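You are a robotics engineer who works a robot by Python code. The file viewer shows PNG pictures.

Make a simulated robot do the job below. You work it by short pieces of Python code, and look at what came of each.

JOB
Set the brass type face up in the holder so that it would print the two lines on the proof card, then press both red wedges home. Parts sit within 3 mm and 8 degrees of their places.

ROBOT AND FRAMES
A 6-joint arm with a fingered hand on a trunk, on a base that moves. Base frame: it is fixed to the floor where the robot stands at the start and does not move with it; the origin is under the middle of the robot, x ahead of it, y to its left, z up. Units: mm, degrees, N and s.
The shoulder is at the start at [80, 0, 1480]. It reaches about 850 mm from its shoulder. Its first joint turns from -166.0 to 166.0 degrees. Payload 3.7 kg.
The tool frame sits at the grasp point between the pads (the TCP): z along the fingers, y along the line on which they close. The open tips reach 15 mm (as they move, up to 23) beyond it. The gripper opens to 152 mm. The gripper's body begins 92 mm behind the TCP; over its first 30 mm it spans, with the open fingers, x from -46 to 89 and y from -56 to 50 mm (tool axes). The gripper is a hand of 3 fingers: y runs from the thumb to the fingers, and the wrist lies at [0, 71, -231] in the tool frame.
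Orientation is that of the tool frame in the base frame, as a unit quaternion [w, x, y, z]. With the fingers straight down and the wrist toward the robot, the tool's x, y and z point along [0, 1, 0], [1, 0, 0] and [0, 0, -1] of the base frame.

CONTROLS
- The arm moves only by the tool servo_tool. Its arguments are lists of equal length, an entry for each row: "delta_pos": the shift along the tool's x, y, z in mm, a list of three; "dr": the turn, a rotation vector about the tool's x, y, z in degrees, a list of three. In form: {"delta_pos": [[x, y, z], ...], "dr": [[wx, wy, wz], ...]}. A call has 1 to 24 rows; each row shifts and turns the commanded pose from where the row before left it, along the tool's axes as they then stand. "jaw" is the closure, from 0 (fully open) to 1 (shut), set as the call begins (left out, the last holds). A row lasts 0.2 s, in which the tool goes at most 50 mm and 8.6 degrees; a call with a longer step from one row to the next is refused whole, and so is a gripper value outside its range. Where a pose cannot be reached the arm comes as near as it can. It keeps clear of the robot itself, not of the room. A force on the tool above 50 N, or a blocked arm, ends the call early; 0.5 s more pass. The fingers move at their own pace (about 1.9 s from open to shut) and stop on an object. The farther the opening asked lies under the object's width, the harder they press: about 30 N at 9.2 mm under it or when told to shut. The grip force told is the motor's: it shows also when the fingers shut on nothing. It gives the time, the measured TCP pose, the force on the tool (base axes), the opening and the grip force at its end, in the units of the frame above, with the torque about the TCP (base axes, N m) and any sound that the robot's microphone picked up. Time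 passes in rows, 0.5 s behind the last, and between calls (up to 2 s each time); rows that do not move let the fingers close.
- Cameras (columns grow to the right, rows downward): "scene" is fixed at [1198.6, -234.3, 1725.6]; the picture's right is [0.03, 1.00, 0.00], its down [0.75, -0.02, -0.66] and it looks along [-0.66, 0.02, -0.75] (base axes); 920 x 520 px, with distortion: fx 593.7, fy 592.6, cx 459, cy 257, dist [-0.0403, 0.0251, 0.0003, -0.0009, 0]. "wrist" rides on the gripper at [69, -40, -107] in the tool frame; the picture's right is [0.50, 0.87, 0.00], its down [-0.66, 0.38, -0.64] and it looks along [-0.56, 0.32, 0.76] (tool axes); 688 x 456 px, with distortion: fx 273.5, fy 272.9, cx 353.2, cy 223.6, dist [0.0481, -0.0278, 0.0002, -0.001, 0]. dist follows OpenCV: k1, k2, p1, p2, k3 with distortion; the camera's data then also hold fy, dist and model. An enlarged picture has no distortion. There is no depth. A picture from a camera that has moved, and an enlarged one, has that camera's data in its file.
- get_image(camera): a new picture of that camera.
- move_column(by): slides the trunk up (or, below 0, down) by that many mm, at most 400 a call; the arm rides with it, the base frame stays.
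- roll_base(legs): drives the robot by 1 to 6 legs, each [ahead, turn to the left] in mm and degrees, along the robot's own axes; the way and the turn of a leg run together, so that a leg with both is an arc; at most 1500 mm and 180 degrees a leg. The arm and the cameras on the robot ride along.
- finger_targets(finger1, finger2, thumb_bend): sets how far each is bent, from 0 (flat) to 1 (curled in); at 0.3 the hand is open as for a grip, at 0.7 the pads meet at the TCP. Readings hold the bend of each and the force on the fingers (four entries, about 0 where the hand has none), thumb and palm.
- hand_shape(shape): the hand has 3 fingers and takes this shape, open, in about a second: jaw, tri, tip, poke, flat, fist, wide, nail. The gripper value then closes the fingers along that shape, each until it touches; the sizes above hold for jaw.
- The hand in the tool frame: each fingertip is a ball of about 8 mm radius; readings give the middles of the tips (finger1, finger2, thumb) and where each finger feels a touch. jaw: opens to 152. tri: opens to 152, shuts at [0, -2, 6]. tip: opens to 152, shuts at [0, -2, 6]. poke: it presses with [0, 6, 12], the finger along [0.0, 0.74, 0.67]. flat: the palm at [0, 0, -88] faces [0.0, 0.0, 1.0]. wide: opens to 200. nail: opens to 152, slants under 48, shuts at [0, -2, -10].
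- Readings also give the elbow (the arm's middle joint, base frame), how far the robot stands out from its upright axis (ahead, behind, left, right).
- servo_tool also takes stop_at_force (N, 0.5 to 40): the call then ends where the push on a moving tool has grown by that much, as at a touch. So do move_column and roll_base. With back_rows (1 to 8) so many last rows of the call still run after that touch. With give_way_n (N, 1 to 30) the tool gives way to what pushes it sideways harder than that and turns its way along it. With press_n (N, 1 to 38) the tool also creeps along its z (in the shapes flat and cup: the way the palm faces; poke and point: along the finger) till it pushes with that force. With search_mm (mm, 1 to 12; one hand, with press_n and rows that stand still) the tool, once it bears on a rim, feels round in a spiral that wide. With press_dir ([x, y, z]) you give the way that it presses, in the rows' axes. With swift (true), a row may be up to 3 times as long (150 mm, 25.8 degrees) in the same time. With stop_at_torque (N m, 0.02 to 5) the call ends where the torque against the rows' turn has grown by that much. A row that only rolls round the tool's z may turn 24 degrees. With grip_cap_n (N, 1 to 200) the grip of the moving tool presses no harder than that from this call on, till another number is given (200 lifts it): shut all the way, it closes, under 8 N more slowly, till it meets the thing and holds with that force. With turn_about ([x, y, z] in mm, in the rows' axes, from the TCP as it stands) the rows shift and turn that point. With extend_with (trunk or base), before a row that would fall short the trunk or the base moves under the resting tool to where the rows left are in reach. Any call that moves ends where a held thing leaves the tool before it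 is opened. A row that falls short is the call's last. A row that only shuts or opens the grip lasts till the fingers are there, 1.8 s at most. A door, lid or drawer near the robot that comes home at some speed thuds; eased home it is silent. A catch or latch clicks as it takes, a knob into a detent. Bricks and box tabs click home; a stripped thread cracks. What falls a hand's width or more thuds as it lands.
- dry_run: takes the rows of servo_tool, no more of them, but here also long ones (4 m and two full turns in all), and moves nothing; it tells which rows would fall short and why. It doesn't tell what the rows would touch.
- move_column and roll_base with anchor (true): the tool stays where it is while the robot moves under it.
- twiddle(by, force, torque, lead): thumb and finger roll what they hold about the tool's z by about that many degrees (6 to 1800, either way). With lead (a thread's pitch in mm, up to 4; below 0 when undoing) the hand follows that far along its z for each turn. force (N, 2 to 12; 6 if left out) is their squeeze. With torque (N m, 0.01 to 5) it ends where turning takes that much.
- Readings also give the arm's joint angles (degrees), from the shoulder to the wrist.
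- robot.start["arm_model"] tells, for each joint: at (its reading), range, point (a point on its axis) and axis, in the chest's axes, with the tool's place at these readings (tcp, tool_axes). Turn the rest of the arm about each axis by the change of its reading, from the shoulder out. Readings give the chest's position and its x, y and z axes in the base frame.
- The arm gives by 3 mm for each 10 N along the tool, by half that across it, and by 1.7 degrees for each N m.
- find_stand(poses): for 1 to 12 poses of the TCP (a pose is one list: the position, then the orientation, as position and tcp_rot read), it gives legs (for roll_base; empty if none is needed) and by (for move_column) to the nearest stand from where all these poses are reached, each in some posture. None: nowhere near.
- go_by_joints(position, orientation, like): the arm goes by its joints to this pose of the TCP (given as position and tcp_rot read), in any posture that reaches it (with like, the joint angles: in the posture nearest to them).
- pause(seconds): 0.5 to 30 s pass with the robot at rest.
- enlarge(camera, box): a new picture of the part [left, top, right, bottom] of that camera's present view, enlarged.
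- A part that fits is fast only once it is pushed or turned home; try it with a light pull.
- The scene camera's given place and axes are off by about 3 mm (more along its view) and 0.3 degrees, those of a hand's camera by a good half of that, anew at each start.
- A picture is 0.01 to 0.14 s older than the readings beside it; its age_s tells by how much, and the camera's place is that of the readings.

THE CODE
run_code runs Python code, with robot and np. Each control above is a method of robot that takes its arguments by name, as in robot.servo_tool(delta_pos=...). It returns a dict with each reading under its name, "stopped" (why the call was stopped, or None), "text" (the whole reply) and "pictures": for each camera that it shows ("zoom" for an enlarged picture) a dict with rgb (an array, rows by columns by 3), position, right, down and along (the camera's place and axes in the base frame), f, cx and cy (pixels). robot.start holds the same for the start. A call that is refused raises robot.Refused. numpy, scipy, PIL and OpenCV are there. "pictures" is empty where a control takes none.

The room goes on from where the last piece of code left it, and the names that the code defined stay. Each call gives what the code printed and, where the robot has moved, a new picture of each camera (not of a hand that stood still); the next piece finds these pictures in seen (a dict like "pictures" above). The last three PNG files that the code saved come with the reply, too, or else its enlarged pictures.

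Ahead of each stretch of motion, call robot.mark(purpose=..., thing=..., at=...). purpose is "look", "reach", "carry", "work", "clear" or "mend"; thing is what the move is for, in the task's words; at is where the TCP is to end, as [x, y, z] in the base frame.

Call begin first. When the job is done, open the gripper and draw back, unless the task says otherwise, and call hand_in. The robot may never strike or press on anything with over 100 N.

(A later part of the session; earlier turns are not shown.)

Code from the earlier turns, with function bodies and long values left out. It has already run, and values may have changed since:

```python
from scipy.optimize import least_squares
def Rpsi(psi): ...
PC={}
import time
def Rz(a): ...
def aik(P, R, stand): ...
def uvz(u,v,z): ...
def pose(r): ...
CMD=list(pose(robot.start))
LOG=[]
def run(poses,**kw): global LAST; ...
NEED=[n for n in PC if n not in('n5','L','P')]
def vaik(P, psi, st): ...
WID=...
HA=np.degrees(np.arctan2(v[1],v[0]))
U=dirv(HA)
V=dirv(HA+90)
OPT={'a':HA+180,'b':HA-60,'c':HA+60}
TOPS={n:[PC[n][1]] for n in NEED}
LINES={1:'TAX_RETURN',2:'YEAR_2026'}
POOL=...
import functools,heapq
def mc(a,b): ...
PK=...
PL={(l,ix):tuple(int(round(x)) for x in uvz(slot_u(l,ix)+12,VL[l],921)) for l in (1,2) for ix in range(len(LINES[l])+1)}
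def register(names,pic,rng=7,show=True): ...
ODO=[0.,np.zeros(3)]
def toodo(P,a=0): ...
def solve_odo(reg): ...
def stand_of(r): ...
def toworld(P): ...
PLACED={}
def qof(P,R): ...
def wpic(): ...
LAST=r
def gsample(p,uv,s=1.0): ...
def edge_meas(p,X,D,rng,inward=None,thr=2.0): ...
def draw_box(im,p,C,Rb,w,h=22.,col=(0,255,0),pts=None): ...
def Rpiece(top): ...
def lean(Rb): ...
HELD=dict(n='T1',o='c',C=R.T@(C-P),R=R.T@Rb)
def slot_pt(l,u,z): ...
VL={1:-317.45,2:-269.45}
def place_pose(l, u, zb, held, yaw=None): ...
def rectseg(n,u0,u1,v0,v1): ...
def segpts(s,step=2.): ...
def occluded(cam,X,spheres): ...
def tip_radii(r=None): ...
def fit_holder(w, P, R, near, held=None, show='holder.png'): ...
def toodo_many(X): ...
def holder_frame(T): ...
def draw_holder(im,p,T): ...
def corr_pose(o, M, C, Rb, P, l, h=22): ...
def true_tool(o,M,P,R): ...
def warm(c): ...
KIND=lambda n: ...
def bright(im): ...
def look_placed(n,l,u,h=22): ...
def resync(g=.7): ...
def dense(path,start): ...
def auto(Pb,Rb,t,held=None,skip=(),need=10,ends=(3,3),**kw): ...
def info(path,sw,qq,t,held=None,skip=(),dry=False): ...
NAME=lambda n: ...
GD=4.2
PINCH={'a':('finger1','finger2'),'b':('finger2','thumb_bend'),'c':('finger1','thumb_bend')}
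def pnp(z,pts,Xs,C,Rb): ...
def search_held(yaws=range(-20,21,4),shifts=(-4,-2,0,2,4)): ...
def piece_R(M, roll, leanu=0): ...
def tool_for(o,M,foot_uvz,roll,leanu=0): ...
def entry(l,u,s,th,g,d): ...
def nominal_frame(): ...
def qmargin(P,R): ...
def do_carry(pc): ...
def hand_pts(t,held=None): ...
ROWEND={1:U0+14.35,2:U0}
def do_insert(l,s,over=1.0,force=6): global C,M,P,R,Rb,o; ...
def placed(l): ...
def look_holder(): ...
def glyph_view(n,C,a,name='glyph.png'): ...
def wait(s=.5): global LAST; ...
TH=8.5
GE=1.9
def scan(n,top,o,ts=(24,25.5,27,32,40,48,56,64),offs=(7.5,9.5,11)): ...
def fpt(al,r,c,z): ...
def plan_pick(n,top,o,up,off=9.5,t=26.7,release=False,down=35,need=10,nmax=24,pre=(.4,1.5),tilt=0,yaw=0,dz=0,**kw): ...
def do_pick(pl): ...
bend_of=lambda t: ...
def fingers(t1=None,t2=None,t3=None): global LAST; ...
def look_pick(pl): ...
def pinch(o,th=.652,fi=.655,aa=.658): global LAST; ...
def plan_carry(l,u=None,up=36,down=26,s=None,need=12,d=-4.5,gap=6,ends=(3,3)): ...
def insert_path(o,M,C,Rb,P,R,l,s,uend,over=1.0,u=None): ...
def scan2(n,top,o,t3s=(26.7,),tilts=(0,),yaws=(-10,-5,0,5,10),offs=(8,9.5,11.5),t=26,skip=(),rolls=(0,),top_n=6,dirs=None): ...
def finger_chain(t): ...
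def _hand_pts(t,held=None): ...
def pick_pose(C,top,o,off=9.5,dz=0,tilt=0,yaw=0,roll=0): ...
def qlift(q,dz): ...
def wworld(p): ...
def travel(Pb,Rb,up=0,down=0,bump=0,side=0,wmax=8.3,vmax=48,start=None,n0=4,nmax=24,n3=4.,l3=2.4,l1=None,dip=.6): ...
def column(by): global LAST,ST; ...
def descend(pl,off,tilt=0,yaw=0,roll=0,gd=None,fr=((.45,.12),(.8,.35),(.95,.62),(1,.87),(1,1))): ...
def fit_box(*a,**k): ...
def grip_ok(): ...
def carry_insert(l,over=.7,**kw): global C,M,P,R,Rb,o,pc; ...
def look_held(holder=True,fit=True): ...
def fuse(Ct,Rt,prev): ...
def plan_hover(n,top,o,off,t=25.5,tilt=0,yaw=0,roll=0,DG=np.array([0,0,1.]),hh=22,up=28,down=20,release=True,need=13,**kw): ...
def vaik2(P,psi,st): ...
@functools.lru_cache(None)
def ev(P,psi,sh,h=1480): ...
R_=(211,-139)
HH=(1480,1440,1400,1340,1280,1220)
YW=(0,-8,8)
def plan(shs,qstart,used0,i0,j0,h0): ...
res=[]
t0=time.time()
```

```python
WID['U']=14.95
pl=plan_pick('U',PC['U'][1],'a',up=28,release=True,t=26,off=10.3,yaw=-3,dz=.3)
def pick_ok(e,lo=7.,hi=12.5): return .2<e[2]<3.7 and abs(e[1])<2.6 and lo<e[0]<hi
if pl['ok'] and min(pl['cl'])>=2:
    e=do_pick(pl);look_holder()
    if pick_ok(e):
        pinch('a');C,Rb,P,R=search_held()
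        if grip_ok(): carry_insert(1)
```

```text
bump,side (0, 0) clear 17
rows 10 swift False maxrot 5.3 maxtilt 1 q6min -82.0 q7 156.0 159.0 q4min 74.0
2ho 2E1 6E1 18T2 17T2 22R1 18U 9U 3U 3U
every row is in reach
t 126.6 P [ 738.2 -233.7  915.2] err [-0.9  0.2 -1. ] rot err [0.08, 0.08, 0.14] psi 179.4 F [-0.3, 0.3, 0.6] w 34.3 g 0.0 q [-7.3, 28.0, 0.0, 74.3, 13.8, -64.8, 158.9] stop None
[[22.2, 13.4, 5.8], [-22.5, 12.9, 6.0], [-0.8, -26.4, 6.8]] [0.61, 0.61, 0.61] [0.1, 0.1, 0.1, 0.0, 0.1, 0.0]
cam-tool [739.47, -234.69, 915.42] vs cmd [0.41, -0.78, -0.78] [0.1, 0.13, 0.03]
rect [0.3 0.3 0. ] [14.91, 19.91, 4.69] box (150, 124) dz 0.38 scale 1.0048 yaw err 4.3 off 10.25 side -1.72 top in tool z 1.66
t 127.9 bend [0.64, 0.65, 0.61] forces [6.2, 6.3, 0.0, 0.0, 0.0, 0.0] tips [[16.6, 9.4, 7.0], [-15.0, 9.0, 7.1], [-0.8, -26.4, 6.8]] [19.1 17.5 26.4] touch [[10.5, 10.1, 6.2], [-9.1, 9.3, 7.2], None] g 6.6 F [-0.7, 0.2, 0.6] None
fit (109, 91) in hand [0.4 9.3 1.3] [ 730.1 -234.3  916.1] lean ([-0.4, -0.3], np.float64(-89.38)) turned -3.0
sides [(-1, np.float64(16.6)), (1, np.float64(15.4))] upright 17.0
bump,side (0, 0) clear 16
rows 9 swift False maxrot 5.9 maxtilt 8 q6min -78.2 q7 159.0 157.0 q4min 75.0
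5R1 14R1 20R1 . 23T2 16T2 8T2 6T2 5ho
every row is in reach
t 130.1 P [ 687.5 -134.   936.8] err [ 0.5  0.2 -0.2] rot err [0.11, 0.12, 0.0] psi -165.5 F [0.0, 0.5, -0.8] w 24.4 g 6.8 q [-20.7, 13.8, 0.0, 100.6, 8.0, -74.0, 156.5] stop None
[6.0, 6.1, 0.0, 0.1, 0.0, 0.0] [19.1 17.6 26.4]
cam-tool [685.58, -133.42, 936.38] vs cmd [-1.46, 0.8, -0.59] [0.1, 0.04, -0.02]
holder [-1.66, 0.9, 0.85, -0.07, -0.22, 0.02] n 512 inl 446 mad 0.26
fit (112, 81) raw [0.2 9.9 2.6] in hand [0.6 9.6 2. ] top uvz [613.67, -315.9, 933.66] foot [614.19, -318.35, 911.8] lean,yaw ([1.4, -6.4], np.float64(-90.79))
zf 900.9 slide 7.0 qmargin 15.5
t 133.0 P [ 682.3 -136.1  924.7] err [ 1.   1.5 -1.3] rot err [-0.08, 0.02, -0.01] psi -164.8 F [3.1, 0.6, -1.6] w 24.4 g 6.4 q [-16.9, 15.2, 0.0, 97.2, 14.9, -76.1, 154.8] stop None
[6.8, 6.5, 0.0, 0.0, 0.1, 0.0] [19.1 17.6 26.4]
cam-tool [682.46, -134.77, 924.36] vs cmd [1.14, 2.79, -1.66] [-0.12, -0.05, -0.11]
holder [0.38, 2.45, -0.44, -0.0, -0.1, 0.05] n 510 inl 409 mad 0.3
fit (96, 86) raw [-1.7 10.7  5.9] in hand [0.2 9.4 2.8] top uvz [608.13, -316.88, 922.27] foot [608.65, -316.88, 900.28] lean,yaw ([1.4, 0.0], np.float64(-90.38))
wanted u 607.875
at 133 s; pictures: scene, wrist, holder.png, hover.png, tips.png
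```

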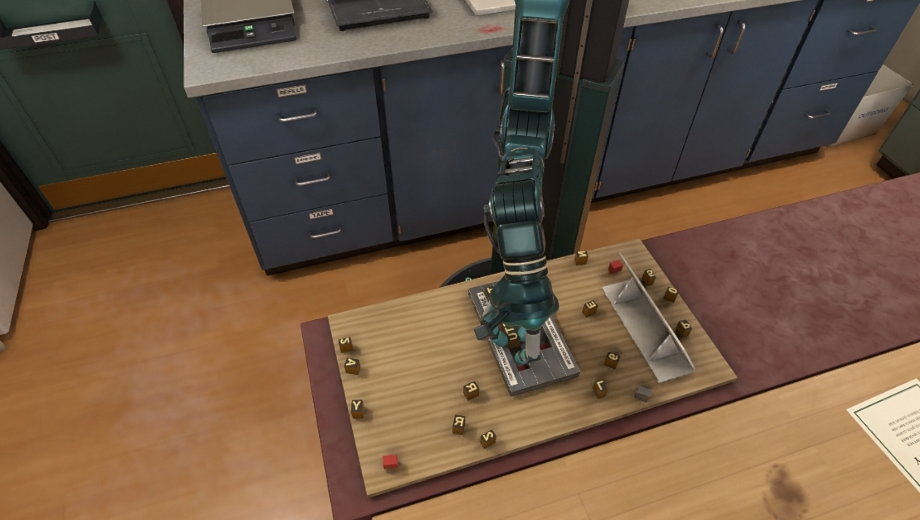

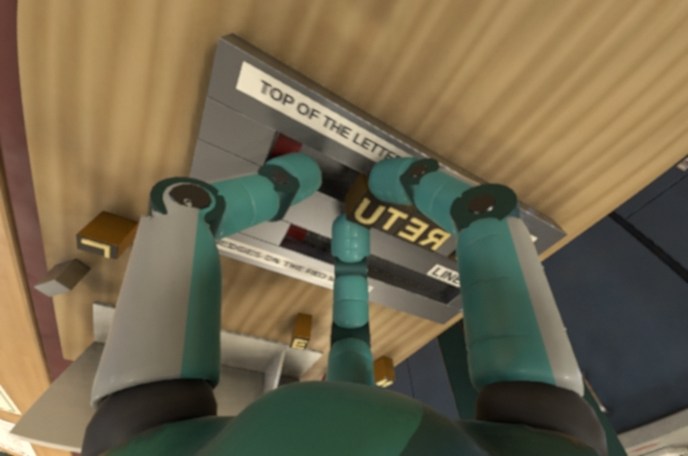

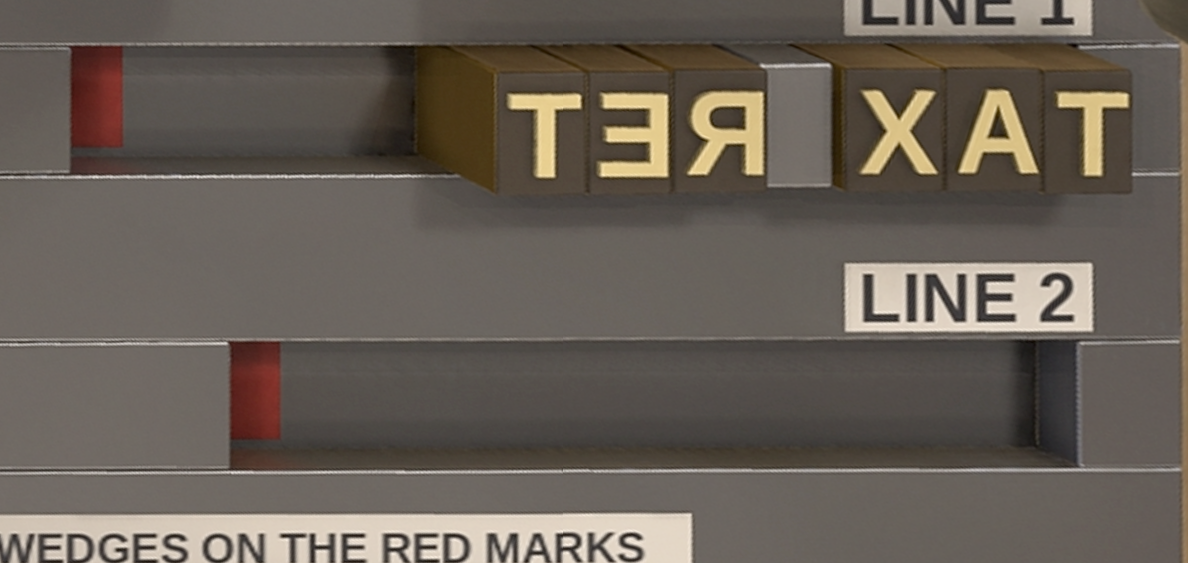

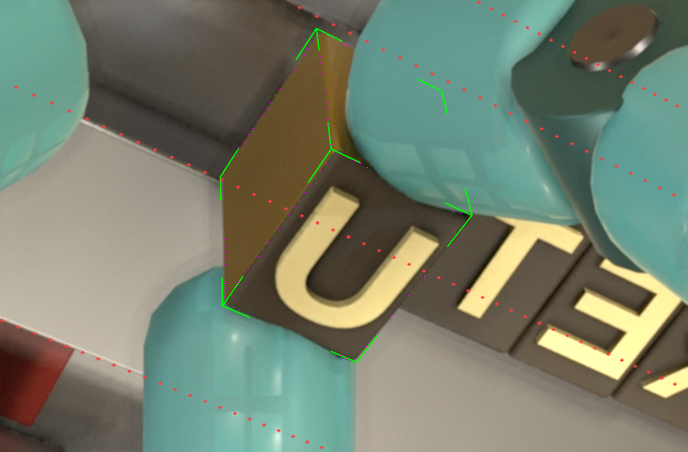

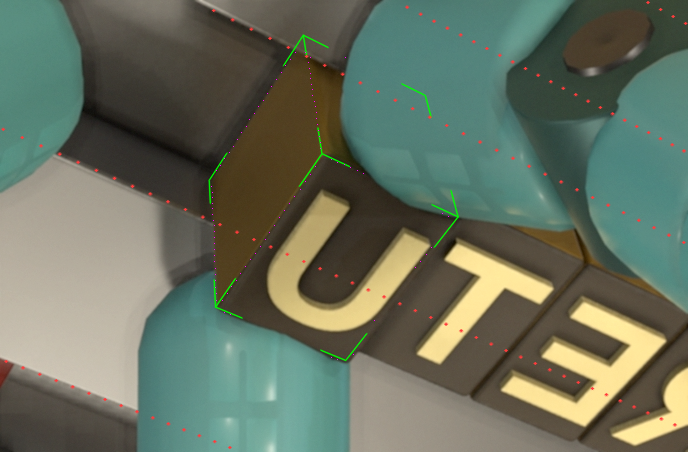

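```python
placed(1)
pl=plan_pick('R1',PC['R1'][1],'c',up=28,release=True,t=26.5,off=9.5,yaw=-5,dz=.3)
if pl['ok'] and min(pl['cl'])>=2:
    e=do_pick(pl);look_holder()
    if pick_ok(e):
        pinch('c',th=.657,fi=.655);C,Rb,P,R=search_held();print(grip_ok())
```

```text
bump,side (12, 0) clear 16
rows 17 swift False maxrot 8.1 maxtilt 9 q6min -99.6 q7 156.0 76.0 q4min 35.0
2U 2U 6U 19U 19U 17U 16U 24ho . 24R1 20R1 20R1 22R1 19R1 9R1 3R1 3R1
every row is in reach
t 137.4 P [ 745.4 -213.3  916.3] err [-2.8  0.7  0.1] rot err [0.09, -0.24, 0.01] psi -100.1 F [-0.2, 0.1, -0.1] w 35.7 g 0.1 q [-4.5, 47.7, 0.0, 36.9, 39.1, -93.8, 76.7] stop None
[[23.3, 13.2, 5.9], [-23.2, 13.8, 6.2], [0.0, -27.4, 6.3]] [0.6, 0.61, 0.61] [0.0, 0.0, 0.1, 0.0, 0.0, 0.0]
cam-tool [747.54, -215.8, 916.72] vs cmd [-0.66, -1.8, 0.52] [0.14, -0.32, -0.09]
rect [-0.7 -0.8  0. ] [15.35, 20.17, 5.74] box (140, 132) dz 1.06 scale 1.0067 yaw err 5.0 off 10.11 side 0.09 top in tool z 2.49
t 138.7 bend [0.65, 0.61, 0.64] forces [7.1, 0.0, 0.1, 0.0, 6.9, 0.0] tips [[15.1, 9.1, 7.2], [-23.2, 13.8, 6.2], [0.1, -19.8, 5.9]] [17.6 27.  19.8] touch [[12.9, 3.7, 7.5], None, [3.4, -13.4, 5.5]] g 7.0 F [0.4, 0.2, -0.2] None
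fit (106, 95) in hand [ 7.2 -4.6  2.7] [ 755.4 -212.5  914.2] lean ([-0.2, -0.6], np.float64(112.6)) turned -2.2
True
at 139 s; pictures: scene, wrist, pick.png, holder.png, tips.png
```

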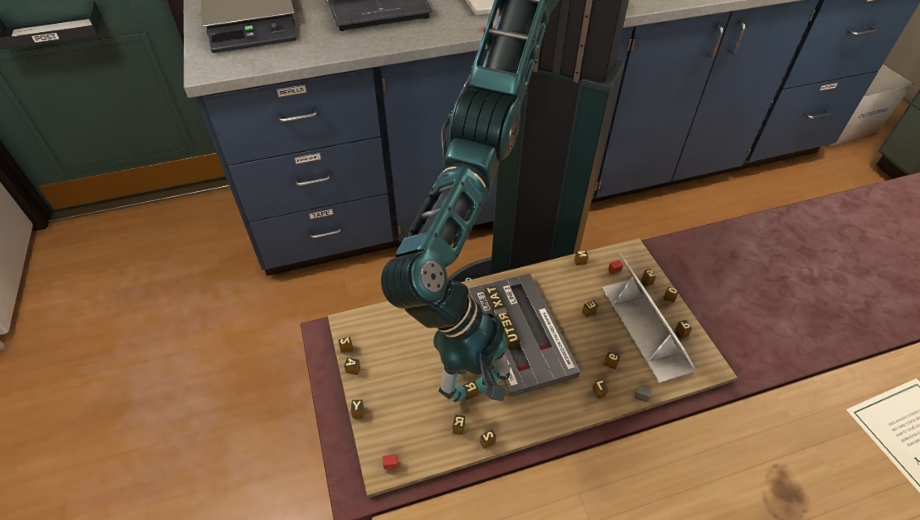

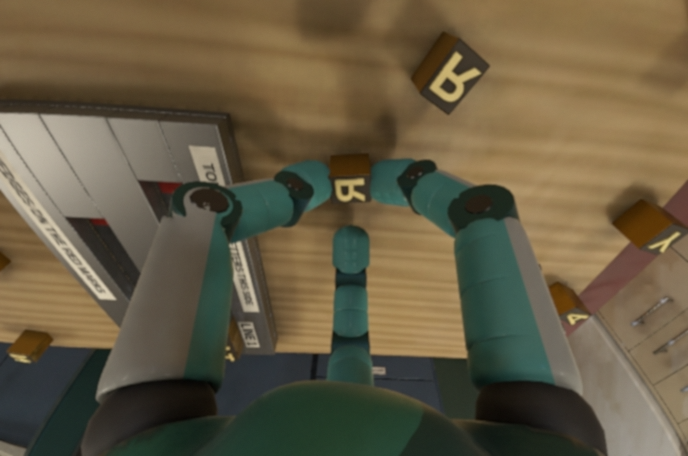

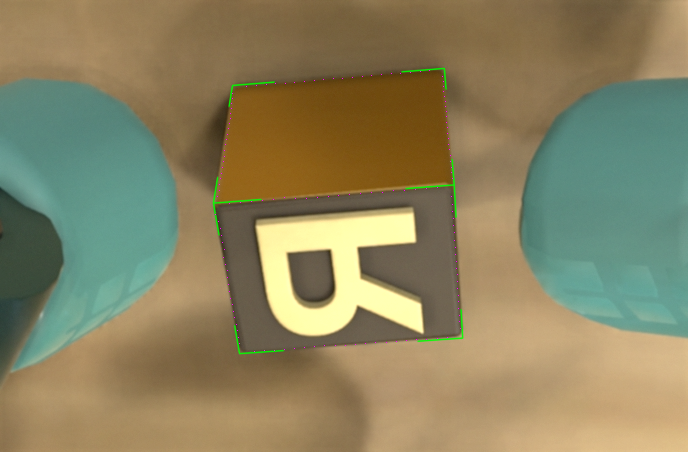

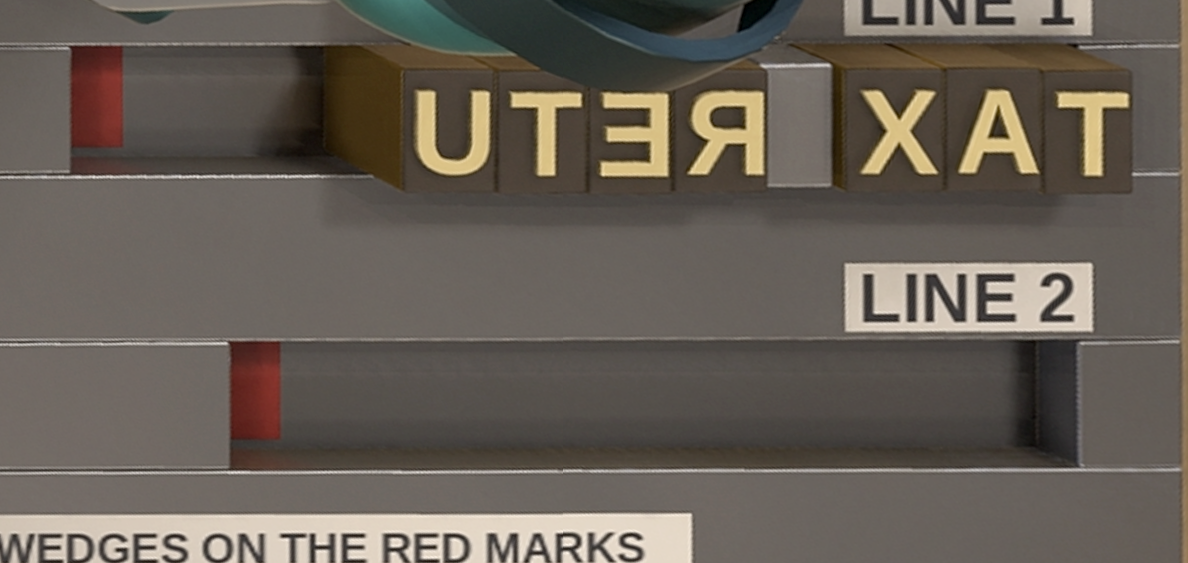

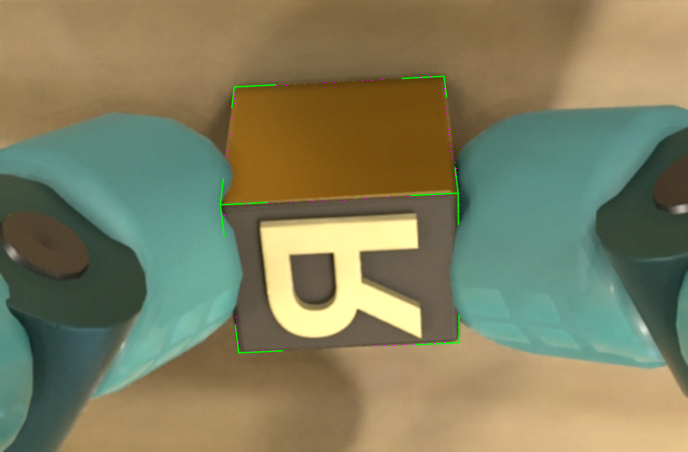

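```python
print(LAST['trunk travel left (down, up)'])
robot.mark(purpose='carry',thing='brass type R',at=uvz(633,VL[1],923).round().tolist())
column(LAST['trunk travel left (down, up)'][1])
carry_insert(1,up=0,ends=(1,3))
```

```text
[-770.0, 70.0]
t 140.0 P [ 746.5 -215.   985.9] err [-1.7 -1.  -0.3] rot err [0.1, -0.12, 0.01] psi -100.1 F [0.1, -0.3, -0.9] w 16.9 g 6.9 q [-4.5, 47.8, 0.0, 36.4, 39.1, -93.5, 76.5] stop None
[171.1, -40.2, 1480.3]
sides [(-1, np.float64(17.2)), (1, np.float64(14.9))] upright 18.8
bump,side (0, 0) clear 16
rows 22 swift True maxrot 11.5 maxtilt 23 q6min -105.8 q7 75.0 -68.0 q4min 36.0
. . . . . . . . . 24ho 20ho 18ho 18ho 18ho 19ho 20ho 23ho 20U 16U 8U 6U 5ho
every row is in reach
t 144.9 P [ 700.6 -131.1  938.4] err [-0.3 -0.7  0.1] rot err [-0.24, 0.15, -0.17] psi 72.5 F [-0.3, -0.6, -0.8] w 16.5 g 6.4 q [-32.8, 33.4, 0.0, 51.7, -44.8, -100.1, -68.0] stop None
[6.7, 0.0, 0.1, 0.0, 6.6, 0.0] [17.6 27.  19.8]
cam-tool [702.45, -130.25, 939.05] vs cmd [1.52, 0.15, 0.76] [-0.24, 0.29, -0.21]
holder [0.86, 0.55, 1.32, -0.06, 0.2, -0.0] n 399 inl 311 mad 0.19
fit (105, 94) raw [ 7.3 -4.5  2.5] in hand [ 7.2 -4.5  2.7] top uvz [629.58, -315.95, 935.25] foot [629.78, -319.59, 913.55] lean,yaw ([0.5, -9.5], np.float64(-90.13))
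zf 899.4 slide 7.5 qmargin 15.1
t 147.6 P [ 696.8 -133.9  925.5] err [2.4 0.3 1.1] rot err [-0.03, -0.14, 0.14] psi 73.1 F [2.7, 0.1, -0.1] w 16.4 g 8.0 q [-27.9, 34.3, 0.0, 49.9, -36.6, -97.2, -73.5] stop None
[7.5, 0.0, 0.0, 0.1, 7.2, 0.0] [17.6 27.  19.8]
cam-tool [696.76, -133.58, 924.03] vs cmd [2.33, 0.64, -0.38] [0.12, -0.12, 0.21]
holder [0.59, 0.22, -0.57, 0.0, 0.2, 0.1] n 415 inl 311 mad 0.28
fit (83, 64) raw [ 8.5 -5.6 -0.7] in hand [ 7.1 -4.8  1.8] top uvz [623.48, -317.35, 923.01] foot [623.0, -316.2, 901.04] lean,yaw ([-1.2, 3.0], np.float64(-88.35))
wanted u 623.025
at 148 s; pictures: scene, wrist, hover.png, tips.png
```

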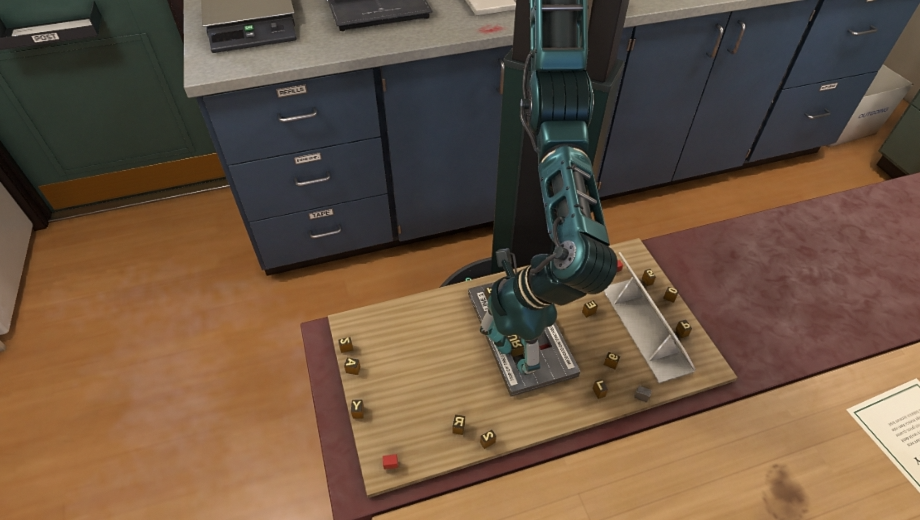

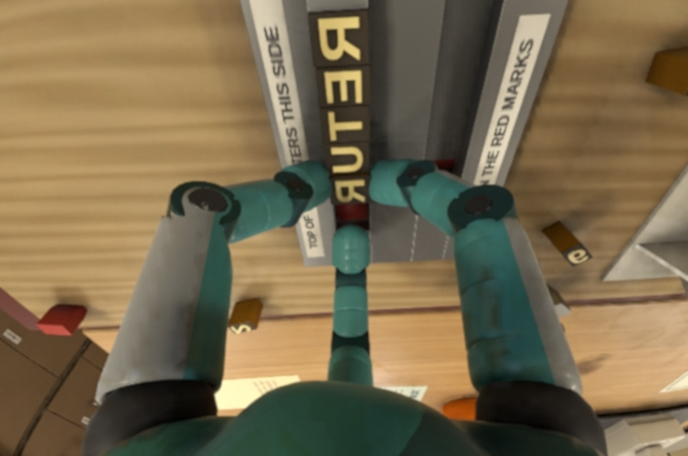

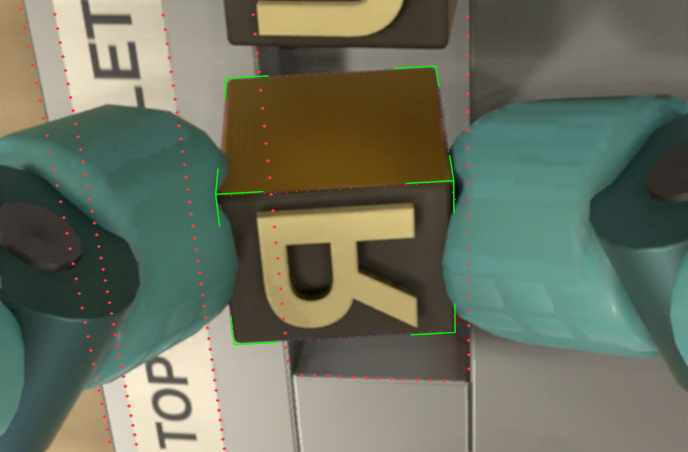

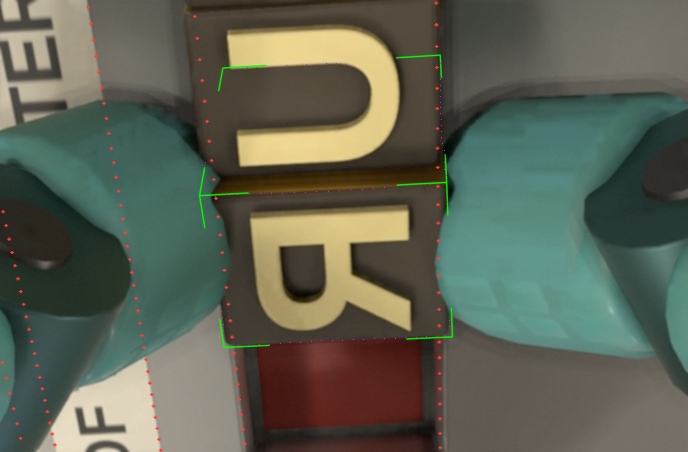

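```python
placed(1);resync()
bx,by,bh=LAST['robot x, y, heading'];cw=toworld([bx,by,0]);print('base uv',cw@U,cw@V,bh)
hL=HA-20;cL=toodo(uvz(153.5,-408,0))[0];hLo=hL+ODO[0]
d=cL[:2]-[bx,by];dirn=np.degrees(np.arctan2(d[1],d[0]));legs=[[0,float(dirn-bh)],[float(np.linalg.norm(d)),0],[0,float(hLo-dirn)]];print(legs)
C,a=toodo(*PC['Y']);Pg,Rg=pick_pose(C,a,'a',9.5,2+50)
Q=Rz(np.radians(bh-hLo));Pn=Q@(Pg-[cL[0],cL[1],0])+[bx,by,0];Rn=Q@Rg;print(Pn,qof(Pn,Rn))
pre=[(CMD[0]+[0,0,z],CMD[1]) for z in (.4,1.5)]
path,sw,qq=auto(Pn,Rn,26.5,up=30,down=0,start=pre[-1],nmax=22,need=14,ends=(3,1));path=pre+path;ok,cl=info(path,sw,qq,26.5)
if ok and min(cl[3:])>=10:
    robot.mark(purpose='reach',thing='brass type Y',at=(Pg-[0,0,50]).round().tolist())
    r=run(path,swift=sw,jaw=.763)
    if not r['stopped']:
        r=robot.roll_base(legs=legs);LAST=r;LOG.append(r);print(r['text']);CMD[0],CMD[1]=pose(r);ST=stand_of(r);look_holder()
```

```text
base uv 153.24944110420435 -82.77498977611192 -27.4
[[0, -46.84495732630142], [325.22510674129757, 0], [0, 69.95585836280432]]
[ 636.9 -280.9  965.9] [ -9.3  25.8   0.   73.6 -40.6 -99.7 -93.1]
bump,side (0, 0) clear 23
rows 9 swift False maxrot 1.5 maxtilt 2 q6min -102.8 q7 -75.0 -93.0 q4min 53.0
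2ho 2R1 7R1 21R1 23U . . . .
every row is in reach
t 149.9 P [ 634.9 -282.6  965.6] err [-2.  -1.7 -0.3] rot err [0.02, 0.11, -0.25] psi 67.7 F [-0.5, 0.2, 0.1] w 36.8 g 0.0 q [-8.9, 25.4, 0.0, 73.9, -40.6, -99.6, -93.2] stop None
time: 156.1
position: [414.5, -502.6, 965.5]
tcp_rot: [0.0, 0.478, 0.878, 0.0]
force: [0.2, -0.5, -0.6]
wrist_torque: [-0.02, -0.03, 0.0]
gripper_width: 36.8
finger_force: 0.0
shape: jaw
bend: [0.6, 0.6, 0.6]
finger forces: [0.0, 0.1, 0.0, 0.0, 0.0, 0.1]
fingertips: [[22.8, 12.9, 5.8], [-23.2, 13.8, 6.2], [-0.7, -26.1, 6.4]]
joint angles: [-9.1, 25.4, 0.0, 74.0, -40.7, -99.7, -93.1]
elbow: [315.3, -253.6, 1185.2]
trunk travel left (down, up): [-841.0, -1.0]
robot x, y, heading: [171.1, -36.7, -62.3]
stands out: [585.0, 268.0, 304.0, 304.0]
chest position: [172.0, -40.7, 1480.6]
chest axes: [[0.4671, -0.8842, 0.0], [0.8842, 0.4671, 0.0], [0.0, 0.0, 1.0]]
stops so far: 1
stopped in leg 1: the robot was blocked (the scanner: something stands in the base's way); the commanded pose is now the measured one
at 156 s; pictures: scene, wrist, holder.png
```

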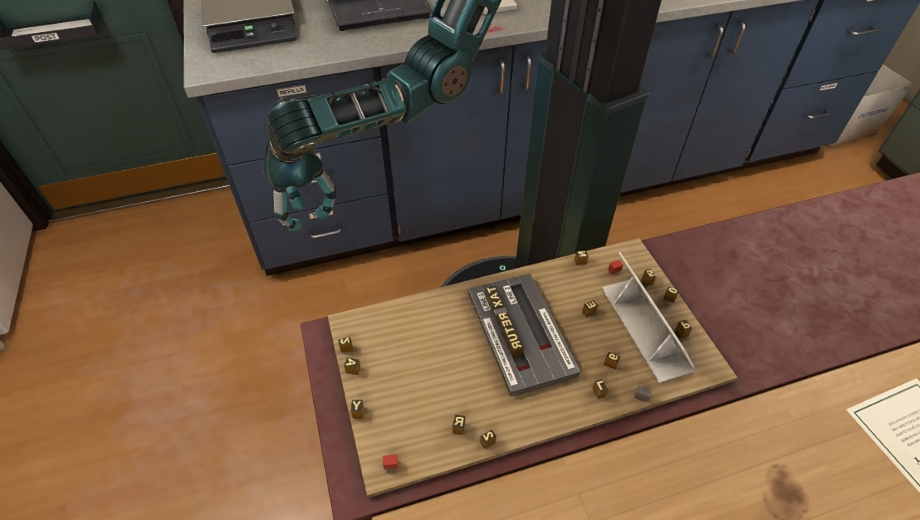

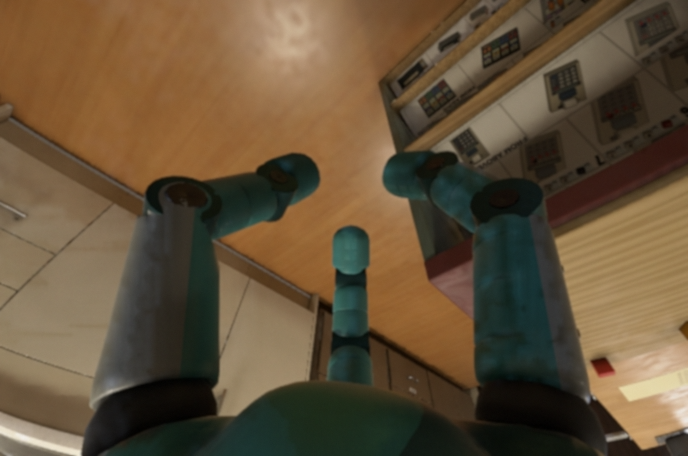

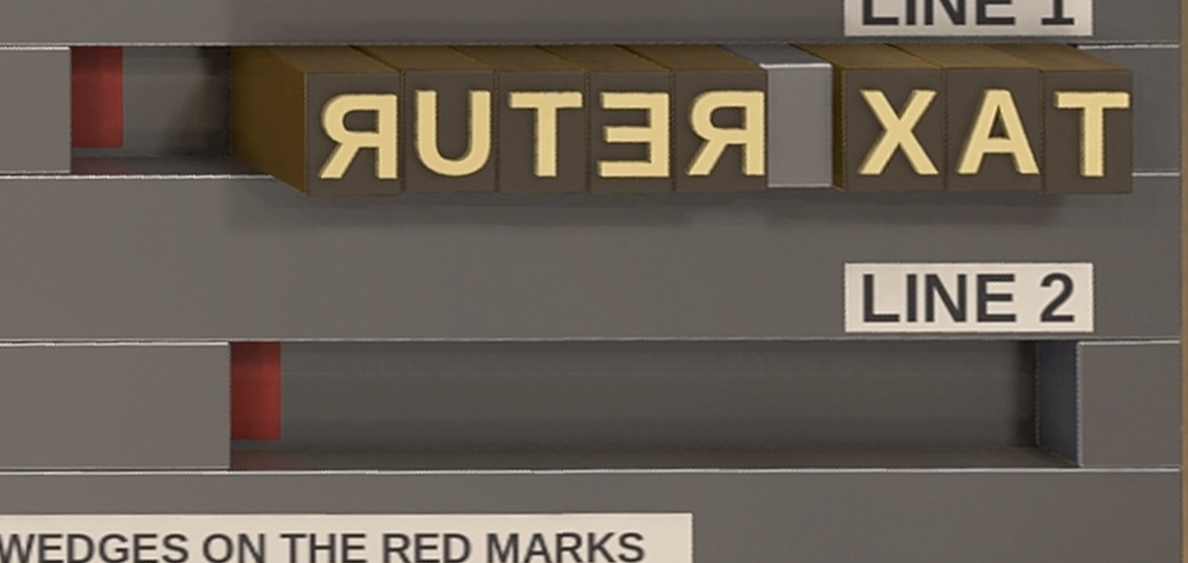

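```python
def sim_legs(x,y,h,legs):
    out=[]
    for d,t in legs:
        for k in range(50): h+=t/100;x+=d/50*np.cos(np.radians(h));y+=d/50*np.sin(np.radians(h));h+=t/100;out.append((x,y,h))
    return np.array(out)
bx,by,bh=LAST['robot x, y, heading'];par=HA+ODO[0]-90
legs=[[-78,30],[0,par-bh-30],[340,0],[66,70]]
def endp(l): e=sim_legs(bx,by,bh,l)[-1];c=toworld([e[0],e[1],0]);return np.array([c@U,c@V])
s=least_squares(lambda x:endp([legs[0],legs[1],[x[0],0],[x[1],70]])-[153,-408],[340,66]);legs[2][0],legs[3][0]=s.x.round(1).tolist();legs=[[float(a),float(b)] for a,b in legs];print(legs)
tr=sim_legs(bx,by,bh,legs);ext=[toworld([x,y,0])@U+np.hypot(268*np.cos(np.radians(h-HA)),304*np.sin(np.radians(h-HA))) for x,y,h in tr];print(np.round(ext[::10]))
robot.mark(purpose='mend',thing='brass type Y',at=(Pg).round().tolist())
r=robot.roll_base(legs=legs);LAST=r;LOG.append(r);print(r['text']);CMD[0],CMD[1]=pose(r);ST=stand_of(r)
```

```text
[[-78.0, 30.0], [0.0, -41.9890989634971], [345.0, 0.0], [65.2, 70.0]]
[455. 449. 441. 431. 419. 407. 412. 416. 419. 421. 422. 422. 422. 422. 422. 422. 422. 421. 420. 422.]
time: 165.0
position: [769.6, -402.5, 964.9]
tcp_rot: [-0.001, -0.003, 1.0, -0.001]
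force: [0.0, -1.2, -0.3]
wrist_torque: [0.0, 0.0, 0.01]
gripper_width: 36.8
finger_force: 0.0
shape: jaw
bend: [0.6, 0.6, 0.6]
finger forces: [0.1, 0.1, 0.0, 0.0, 0.0, 0.0]
fingertips: [[22.8, 12.9, 5.8], [-23.2, 13.8, 6.2], [-0.7, -26.1, 6.4]]
joint angles: [-9.1, 25.3, 0.0, 74.0, -40.7, -99.7, -93.2]
elbow: [507.1, -351.5, 1184.6]
trunk travel left (down, up): [-841.0, -1.0]
robot x, y, heading: [248.5, -360.9, -4.9]
stands out: [584.0, 268.0, 304.0, 304.0]
chest position: [248.3, -357.6, 1480.9]
chest axes: [[0.9964, -0.0853, 0.0003], [0.0853, 0.9964, 0.0], [-0.0003, 0.0, 1.0]]
stops so far: 1
at 165 s; pictures: scene, wrist
```

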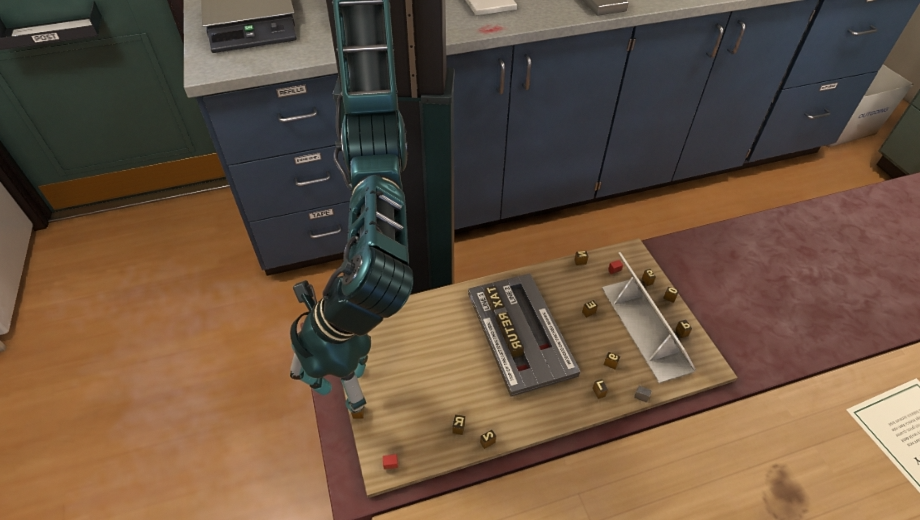

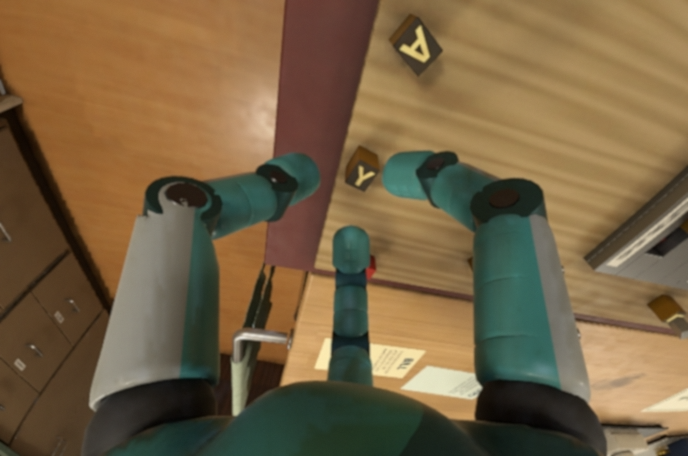

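```python
w=wpic();REG=register(['Y','A1','L'],w,12);x=solve_odo(REG)
```

```text
Y [-4.  -7.8  0. ] -0.2 [15.56, 20.03, 5.67]
A1 [-4.6 -7.7  0. ] -0.2 [15.66, 20.16, 5.63]
L [-2.3 -4.7  0. ] -0.6 [12.55, 20.0, 3.08]
[-0.68, -2.7, -11.26, 1.27] [ 0.1 -0.1 -0.1  0.1 -0.  -0. ]
at 165 s; pictures: tiles.png
```

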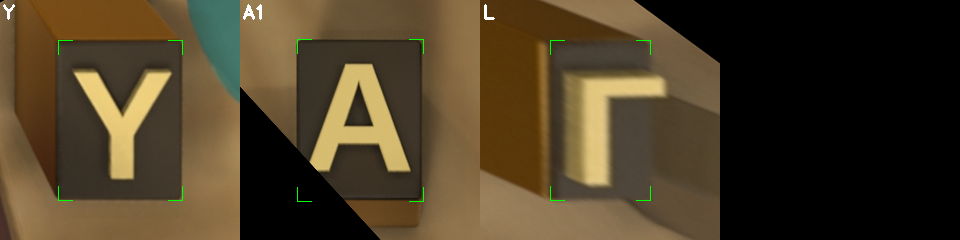

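```python
import inspect
ODO[0]=-0.68; ODO[1]=np.array([-2.8,-11.4,0.3])
print(ODO)
names=[k for k,v in globals().items() if inspect.isfunction(v) and v.__module__ in (None,'__main__',globals().get('__name__'))]
print(names)
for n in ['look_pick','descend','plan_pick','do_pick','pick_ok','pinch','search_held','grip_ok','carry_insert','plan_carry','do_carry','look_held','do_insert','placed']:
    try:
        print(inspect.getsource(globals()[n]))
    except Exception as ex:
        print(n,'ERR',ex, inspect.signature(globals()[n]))
```

```text
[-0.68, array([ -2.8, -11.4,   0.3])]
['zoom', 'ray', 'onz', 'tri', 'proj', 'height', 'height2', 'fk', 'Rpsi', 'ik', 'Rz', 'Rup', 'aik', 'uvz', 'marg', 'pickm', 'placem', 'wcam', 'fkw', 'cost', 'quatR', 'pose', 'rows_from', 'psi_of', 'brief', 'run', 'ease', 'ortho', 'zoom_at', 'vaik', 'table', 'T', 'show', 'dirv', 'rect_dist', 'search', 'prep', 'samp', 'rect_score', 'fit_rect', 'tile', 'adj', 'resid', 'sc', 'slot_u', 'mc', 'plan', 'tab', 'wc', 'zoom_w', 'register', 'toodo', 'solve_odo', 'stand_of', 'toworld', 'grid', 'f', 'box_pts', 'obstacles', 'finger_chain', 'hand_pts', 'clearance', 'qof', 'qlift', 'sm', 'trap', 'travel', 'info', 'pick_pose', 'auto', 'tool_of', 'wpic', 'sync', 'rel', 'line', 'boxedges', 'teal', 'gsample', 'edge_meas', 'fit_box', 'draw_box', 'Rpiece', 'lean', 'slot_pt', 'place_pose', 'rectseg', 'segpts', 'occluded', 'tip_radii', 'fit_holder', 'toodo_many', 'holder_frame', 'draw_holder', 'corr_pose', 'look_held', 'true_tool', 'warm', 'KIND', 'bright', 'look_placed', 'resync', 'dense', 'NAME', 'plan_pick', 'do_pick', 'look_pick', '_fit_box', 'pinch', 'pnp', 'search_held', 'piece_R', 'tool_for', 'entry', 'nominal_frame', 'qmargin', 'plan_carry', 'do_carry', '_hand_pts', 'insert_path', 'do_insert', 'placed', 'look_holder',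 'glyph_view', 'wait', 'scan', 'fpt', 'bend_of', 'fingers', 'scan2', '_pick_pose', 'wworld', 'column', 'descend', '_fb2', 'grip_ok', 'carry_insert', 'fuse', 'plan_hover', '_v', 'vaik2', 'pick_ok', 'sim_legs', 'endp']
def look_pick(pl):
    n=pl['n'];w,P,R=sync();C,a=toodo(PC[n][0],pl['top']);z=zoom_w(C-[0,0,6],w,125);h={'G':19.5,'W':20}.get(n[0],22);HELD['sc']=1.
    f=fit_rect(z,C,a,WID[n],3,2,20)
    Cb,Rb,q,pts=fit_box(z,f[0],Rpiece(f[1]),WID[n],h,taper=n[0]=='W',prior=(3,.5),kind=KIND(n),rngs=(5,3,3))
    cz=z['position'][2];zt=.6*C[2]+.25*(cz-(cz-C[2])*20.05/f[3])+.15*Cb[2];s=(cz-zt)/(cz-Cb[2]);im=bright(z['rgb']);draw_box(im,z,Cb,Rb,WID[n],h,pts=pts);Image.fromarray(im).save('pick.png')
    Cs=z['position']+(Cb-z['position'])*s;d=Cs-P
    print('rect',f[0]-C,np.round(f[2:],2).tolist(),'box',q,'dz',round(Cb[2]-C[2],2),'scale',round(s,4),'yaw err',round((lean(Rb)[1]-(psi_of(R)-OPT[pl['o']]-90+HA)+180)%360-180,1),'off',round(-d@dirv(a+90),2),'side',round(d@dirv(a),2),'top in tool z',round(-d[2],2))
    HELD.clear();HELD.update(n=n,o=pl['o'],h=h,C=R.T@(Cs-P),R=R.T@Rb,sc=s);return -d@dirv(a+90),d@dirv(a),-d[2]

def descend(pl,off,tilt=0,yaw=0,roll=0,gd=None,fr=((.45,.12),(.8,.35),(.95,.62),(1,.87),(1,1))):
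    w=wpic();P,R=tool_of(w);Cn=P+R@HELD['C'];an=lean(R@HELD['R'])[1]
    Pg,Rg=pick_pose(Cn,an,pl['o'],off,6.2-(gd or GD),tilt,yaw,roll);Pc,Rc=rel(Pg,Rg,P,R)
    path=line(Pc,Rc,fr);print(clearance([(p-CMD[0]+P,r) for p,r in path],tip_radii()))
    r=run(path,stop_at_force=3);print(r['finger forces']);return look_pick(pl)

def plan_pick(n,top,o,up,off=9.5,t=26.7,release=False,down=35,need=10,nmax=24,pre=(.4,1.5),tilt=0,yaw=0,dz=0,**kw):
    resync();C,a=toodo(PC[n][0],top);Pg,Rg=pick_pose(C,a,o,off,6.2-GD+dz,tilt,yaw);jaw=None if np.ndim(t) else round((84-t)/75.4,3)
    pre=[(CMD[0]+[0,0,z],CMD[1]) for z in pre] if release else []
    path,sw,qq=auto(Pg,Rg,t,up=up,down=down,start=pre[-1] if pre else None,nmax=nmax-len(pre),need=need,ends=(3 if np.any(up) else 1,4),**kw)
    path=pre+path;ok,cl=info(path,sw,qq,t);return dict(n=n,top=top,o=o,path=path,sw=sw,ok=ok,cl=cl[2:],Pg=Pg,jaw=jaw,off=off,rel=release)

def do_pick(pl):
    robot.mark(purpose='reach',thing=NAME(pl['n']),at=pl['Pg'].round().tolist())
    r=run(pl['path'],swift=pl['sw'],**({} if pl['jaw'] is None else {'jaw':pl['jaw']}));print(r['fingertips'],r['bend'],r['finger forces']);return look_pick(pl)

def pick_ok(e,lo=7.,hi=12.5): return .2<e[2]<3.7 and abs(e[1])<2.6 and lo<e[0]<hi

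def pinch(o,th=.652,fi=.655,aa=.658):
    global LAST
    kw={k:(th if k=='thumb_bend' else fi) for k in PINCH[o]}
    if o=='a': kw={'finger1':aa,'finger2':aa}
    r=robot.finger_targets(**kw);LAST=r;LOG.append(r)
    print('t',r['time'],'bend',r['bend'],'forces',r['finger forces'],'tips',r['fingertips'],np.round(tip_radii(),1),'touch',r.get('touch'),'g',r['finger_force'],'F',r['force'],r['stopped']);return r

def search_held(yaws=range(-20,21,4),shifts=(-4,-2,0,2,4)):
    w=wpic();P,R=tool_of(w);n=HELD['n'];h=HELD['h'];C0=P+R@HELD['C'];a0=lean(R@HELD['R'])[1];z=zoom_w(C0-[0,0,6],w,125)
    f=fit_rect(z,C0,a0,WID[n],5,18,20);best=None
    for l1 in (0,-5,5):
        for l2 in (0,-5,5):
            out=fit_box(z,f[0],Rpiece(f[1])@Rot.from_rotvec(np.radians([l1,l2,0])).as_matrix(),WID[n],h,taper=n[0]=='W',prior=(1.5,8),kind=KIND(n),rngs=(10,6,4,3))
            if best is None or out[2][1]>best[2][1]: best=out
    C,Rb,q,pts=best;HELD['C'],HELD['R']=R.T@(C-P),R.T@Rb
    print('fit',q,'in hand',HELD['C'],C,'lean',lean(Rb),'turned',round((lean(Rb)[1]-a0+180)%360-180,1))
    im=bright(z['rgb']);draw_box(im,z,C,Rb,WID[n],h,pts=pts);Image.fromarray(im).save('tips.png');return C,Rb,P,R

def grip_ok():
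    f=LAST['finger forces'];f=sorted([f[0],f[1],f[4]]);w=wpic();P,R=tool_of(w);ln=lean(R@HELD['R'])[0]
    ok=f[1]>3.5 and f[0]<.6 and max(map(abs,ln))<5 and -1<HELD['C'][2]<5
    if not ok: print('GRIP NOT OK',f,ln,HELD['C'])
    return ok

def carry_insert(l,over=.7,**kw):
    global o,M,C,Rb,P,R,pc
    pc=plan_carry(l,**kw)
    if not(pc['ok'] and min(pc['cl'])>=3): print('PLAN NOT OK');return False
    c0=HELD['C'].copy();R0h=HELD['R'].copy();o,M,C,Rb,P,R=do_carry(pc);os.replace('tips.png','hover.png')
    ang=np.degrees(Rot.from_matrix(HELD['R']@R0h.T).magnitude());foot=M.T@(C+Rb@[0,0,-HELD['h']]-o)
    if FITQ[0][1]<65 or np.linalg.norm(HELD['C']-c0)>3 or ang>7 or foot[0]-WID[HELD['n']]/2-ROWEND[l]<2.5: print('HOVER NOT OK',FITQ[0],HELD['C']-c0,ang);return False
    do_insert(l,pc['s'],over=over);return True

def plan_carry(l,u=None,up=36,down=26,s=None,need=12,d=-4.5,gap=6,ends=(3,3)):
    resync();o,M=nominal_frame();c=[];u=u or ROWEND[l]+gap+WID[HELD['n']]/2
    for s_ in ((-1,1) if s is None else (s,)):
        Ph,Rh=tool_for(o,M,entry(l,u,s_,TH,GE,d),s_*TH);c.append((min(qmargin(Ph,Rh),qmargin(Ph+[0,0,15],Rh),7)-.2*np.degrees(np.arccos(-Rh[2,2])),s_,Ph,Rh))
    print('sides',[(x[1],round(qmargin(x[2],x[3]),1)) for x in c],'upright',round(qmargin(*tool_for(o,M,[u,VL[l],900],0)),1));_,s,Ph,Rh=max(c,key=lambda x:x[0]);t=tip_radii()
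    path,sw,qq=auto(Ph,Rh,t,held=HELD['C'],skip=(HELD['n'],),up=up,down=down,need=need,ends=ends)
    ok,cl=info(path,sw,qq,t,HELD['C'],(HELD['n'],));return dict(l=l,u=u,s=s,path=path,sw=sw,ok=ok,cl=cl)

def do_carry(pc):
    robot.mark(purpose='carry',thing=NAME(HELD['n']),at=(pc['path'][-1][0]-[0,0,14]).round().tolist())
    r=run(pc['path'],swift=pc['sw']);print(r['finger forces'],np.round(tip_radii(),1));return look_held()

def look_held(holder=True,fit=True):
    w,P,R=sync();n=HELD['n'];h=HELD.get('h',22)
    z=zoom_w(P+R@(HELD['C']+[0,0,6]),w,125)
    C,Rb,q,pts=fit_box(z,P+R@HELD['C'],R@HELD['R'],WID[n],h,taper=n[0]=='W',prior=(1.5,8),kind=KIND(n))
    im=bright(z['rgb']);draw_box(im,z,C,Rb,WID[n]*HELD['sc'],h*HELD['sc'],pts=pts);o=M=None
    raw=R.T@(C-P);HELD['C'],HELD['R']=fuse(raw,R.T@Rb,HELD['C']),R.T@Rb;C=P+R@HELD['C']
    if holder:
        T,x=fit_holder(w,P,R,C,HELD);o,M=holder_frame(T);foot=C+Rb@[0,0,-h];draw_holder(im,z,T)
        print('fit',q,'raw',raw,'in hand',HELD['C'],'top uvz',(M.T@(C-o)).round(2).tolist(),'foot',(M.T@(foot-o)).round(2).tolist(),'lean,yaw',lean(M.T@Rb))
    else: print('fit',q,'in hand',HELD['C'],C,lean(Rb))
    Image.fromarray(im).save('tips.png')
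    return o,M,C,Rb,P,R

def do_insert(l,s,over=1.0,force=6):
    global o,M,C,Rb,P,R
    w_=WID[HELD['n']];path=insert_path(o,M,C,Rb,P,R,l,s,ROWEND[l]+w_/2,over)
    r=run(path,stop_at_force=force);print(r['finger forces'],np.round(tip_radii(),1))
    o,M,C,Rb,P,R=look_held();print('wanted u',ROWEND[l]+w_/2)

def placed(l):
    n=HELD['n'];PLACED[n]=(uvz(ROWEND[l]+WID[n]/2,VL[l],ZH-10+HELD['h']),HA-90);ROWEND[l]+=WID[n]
at 165 s; pictures: none, as the robot has not moved
```

```python
def uv(p): return np.round([p@U,p@V,p[2]],1)
for k,v in PC.items(): print(k,uv(np.array(v[0])),np.round(v[1],1),WID.get(k), 'placed' if k in PLACED else '')
print(ROWEND,OPT,PINCH,GD,TH,GE,ST,HELD)
look_holder()
```

```text
S1 [ 530.6 -576.1  914. ] -75.1 12 
A1 [ 573.2 -573.2  914. ] 78.3 15.5 
Y [ 648.4 -579.9  914. ] -178.5 15.5 
E1 [ 640.8 -479.8  914. ] -54.0 13.4 placed
U [ 636.3 -422.2  914. ] -87.4 14.95 placed
R1 [ 669.9 -407.8  914. ] 115.3 15.35 placed
R2 [ 717.5 -442.5  914. ] 167.9 15.35 
S2 [ 751.5 -409.   914. ] 118.5 12 
X [ 468.2 -168.8  914. ] 172.8 15.88 placed
N [ 472.8 -130.5  914. ] -84.7 14.9 
T1 [468.2 -62.6 914. ] 146.2 14.3 placed
A2 [ 536.2 -192.7  914. ] 98.6 15.5 placed
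E2 [ 582.5 -165.9  914. ] 116.0 13.4 
n5 [551.2 -34.2 914. ] 16.6 12 
n0 [597.5 -16.3 914. ] 58.1 12 
P [667.2 -33.5 914. ] 16.3 14 
T2 [714.9 -30.7 914. ] -12.3 14.4 placed
R3 [752.3 -31.  914. ] -83.7 15.35 placed
n6 [ 686.4 -176.9  914. ] 61.2 12 
L [ 726.7 -217.4  914. ] -164.2 12.5 
W1 [ 742.5 -552.   912. ] 96.2 13.75 
W2 [511.7 -80.1 912. ] 110.9 13.75 
G1 [ 672.1 -138.2  911.4] 6.2 11.85 placed
G2 [ 753.8 -157.8  911.4] 64.2 11.85 
{1: 630.7, 2: 499.35} {'a': np.float64(196.11090103650292), 'b': np.float64(-43.88909896349709), 'c': np.float64(76.11090103650291)} {'a': ('finger1', 'finger2'), 'b': ('finger2', 'thumb_bend'), 'c': ('finger1', 'thumb_bend')} 4.2 8.5 1.9 (248.3, -357.6, -4.9, 1480.9) {'n': 'R1', 'o': 'c', 'h': 22, 'C': array([ 7.1, -4.8,  1.8]), 'R': array([[-0.6, -0.8, -0. ],
       [-0.8,  0.6, -0. ],
       [ 0. ,  0. , -1. ]]), 'sc': np.float64(1.0067027662623662)}
at 165 s; pictures: holder.png
```

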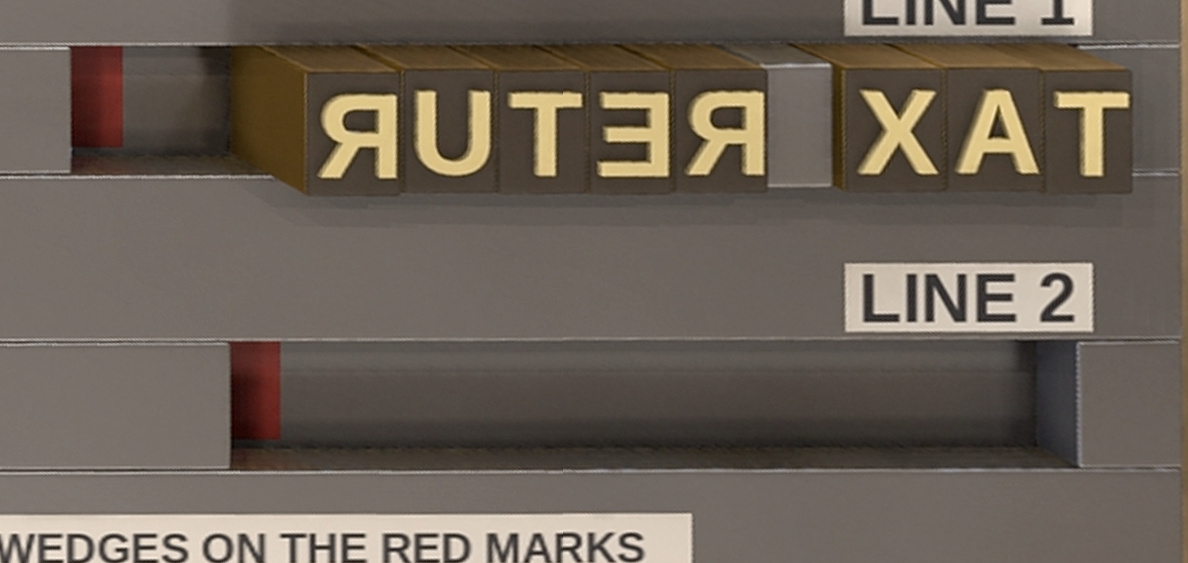

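```python
WID['Y']=15.6;WID['A1']=15.55
pl=dict(n='Y',top=PC['Y'][1],o='a'); print(look_pick(pl)); print(HELD)
```

```text
cam-tool [771.04, -402.72, 966.1] vs cmd [1.44, -0.22, 1.2] [0.0, -0.01, -0.11]
rect [0.5 0.5 0. ] [15.56, 19.99, 5.45] box (180, 148) dz 1.22 scale 1.0073 yaw err 1.2 off 12.13 side -8.05 top in tool z 51.74
(np.float64(12.126726306505322), np.float64(-8.047943177241898), np.float64(51.74446972260478))
{'n': 'Y', 'o': 'a', 'h': 22, 'C': array([-8. , 12.3, 51.7]), 'R': array([[ 1., -0., -0.],
       [-0., -1., -0.],
       [-0.,  0., -1.]]), 'sc': np.float64(1.007339811371208)}
at 165 s; pictures: pick.png
```

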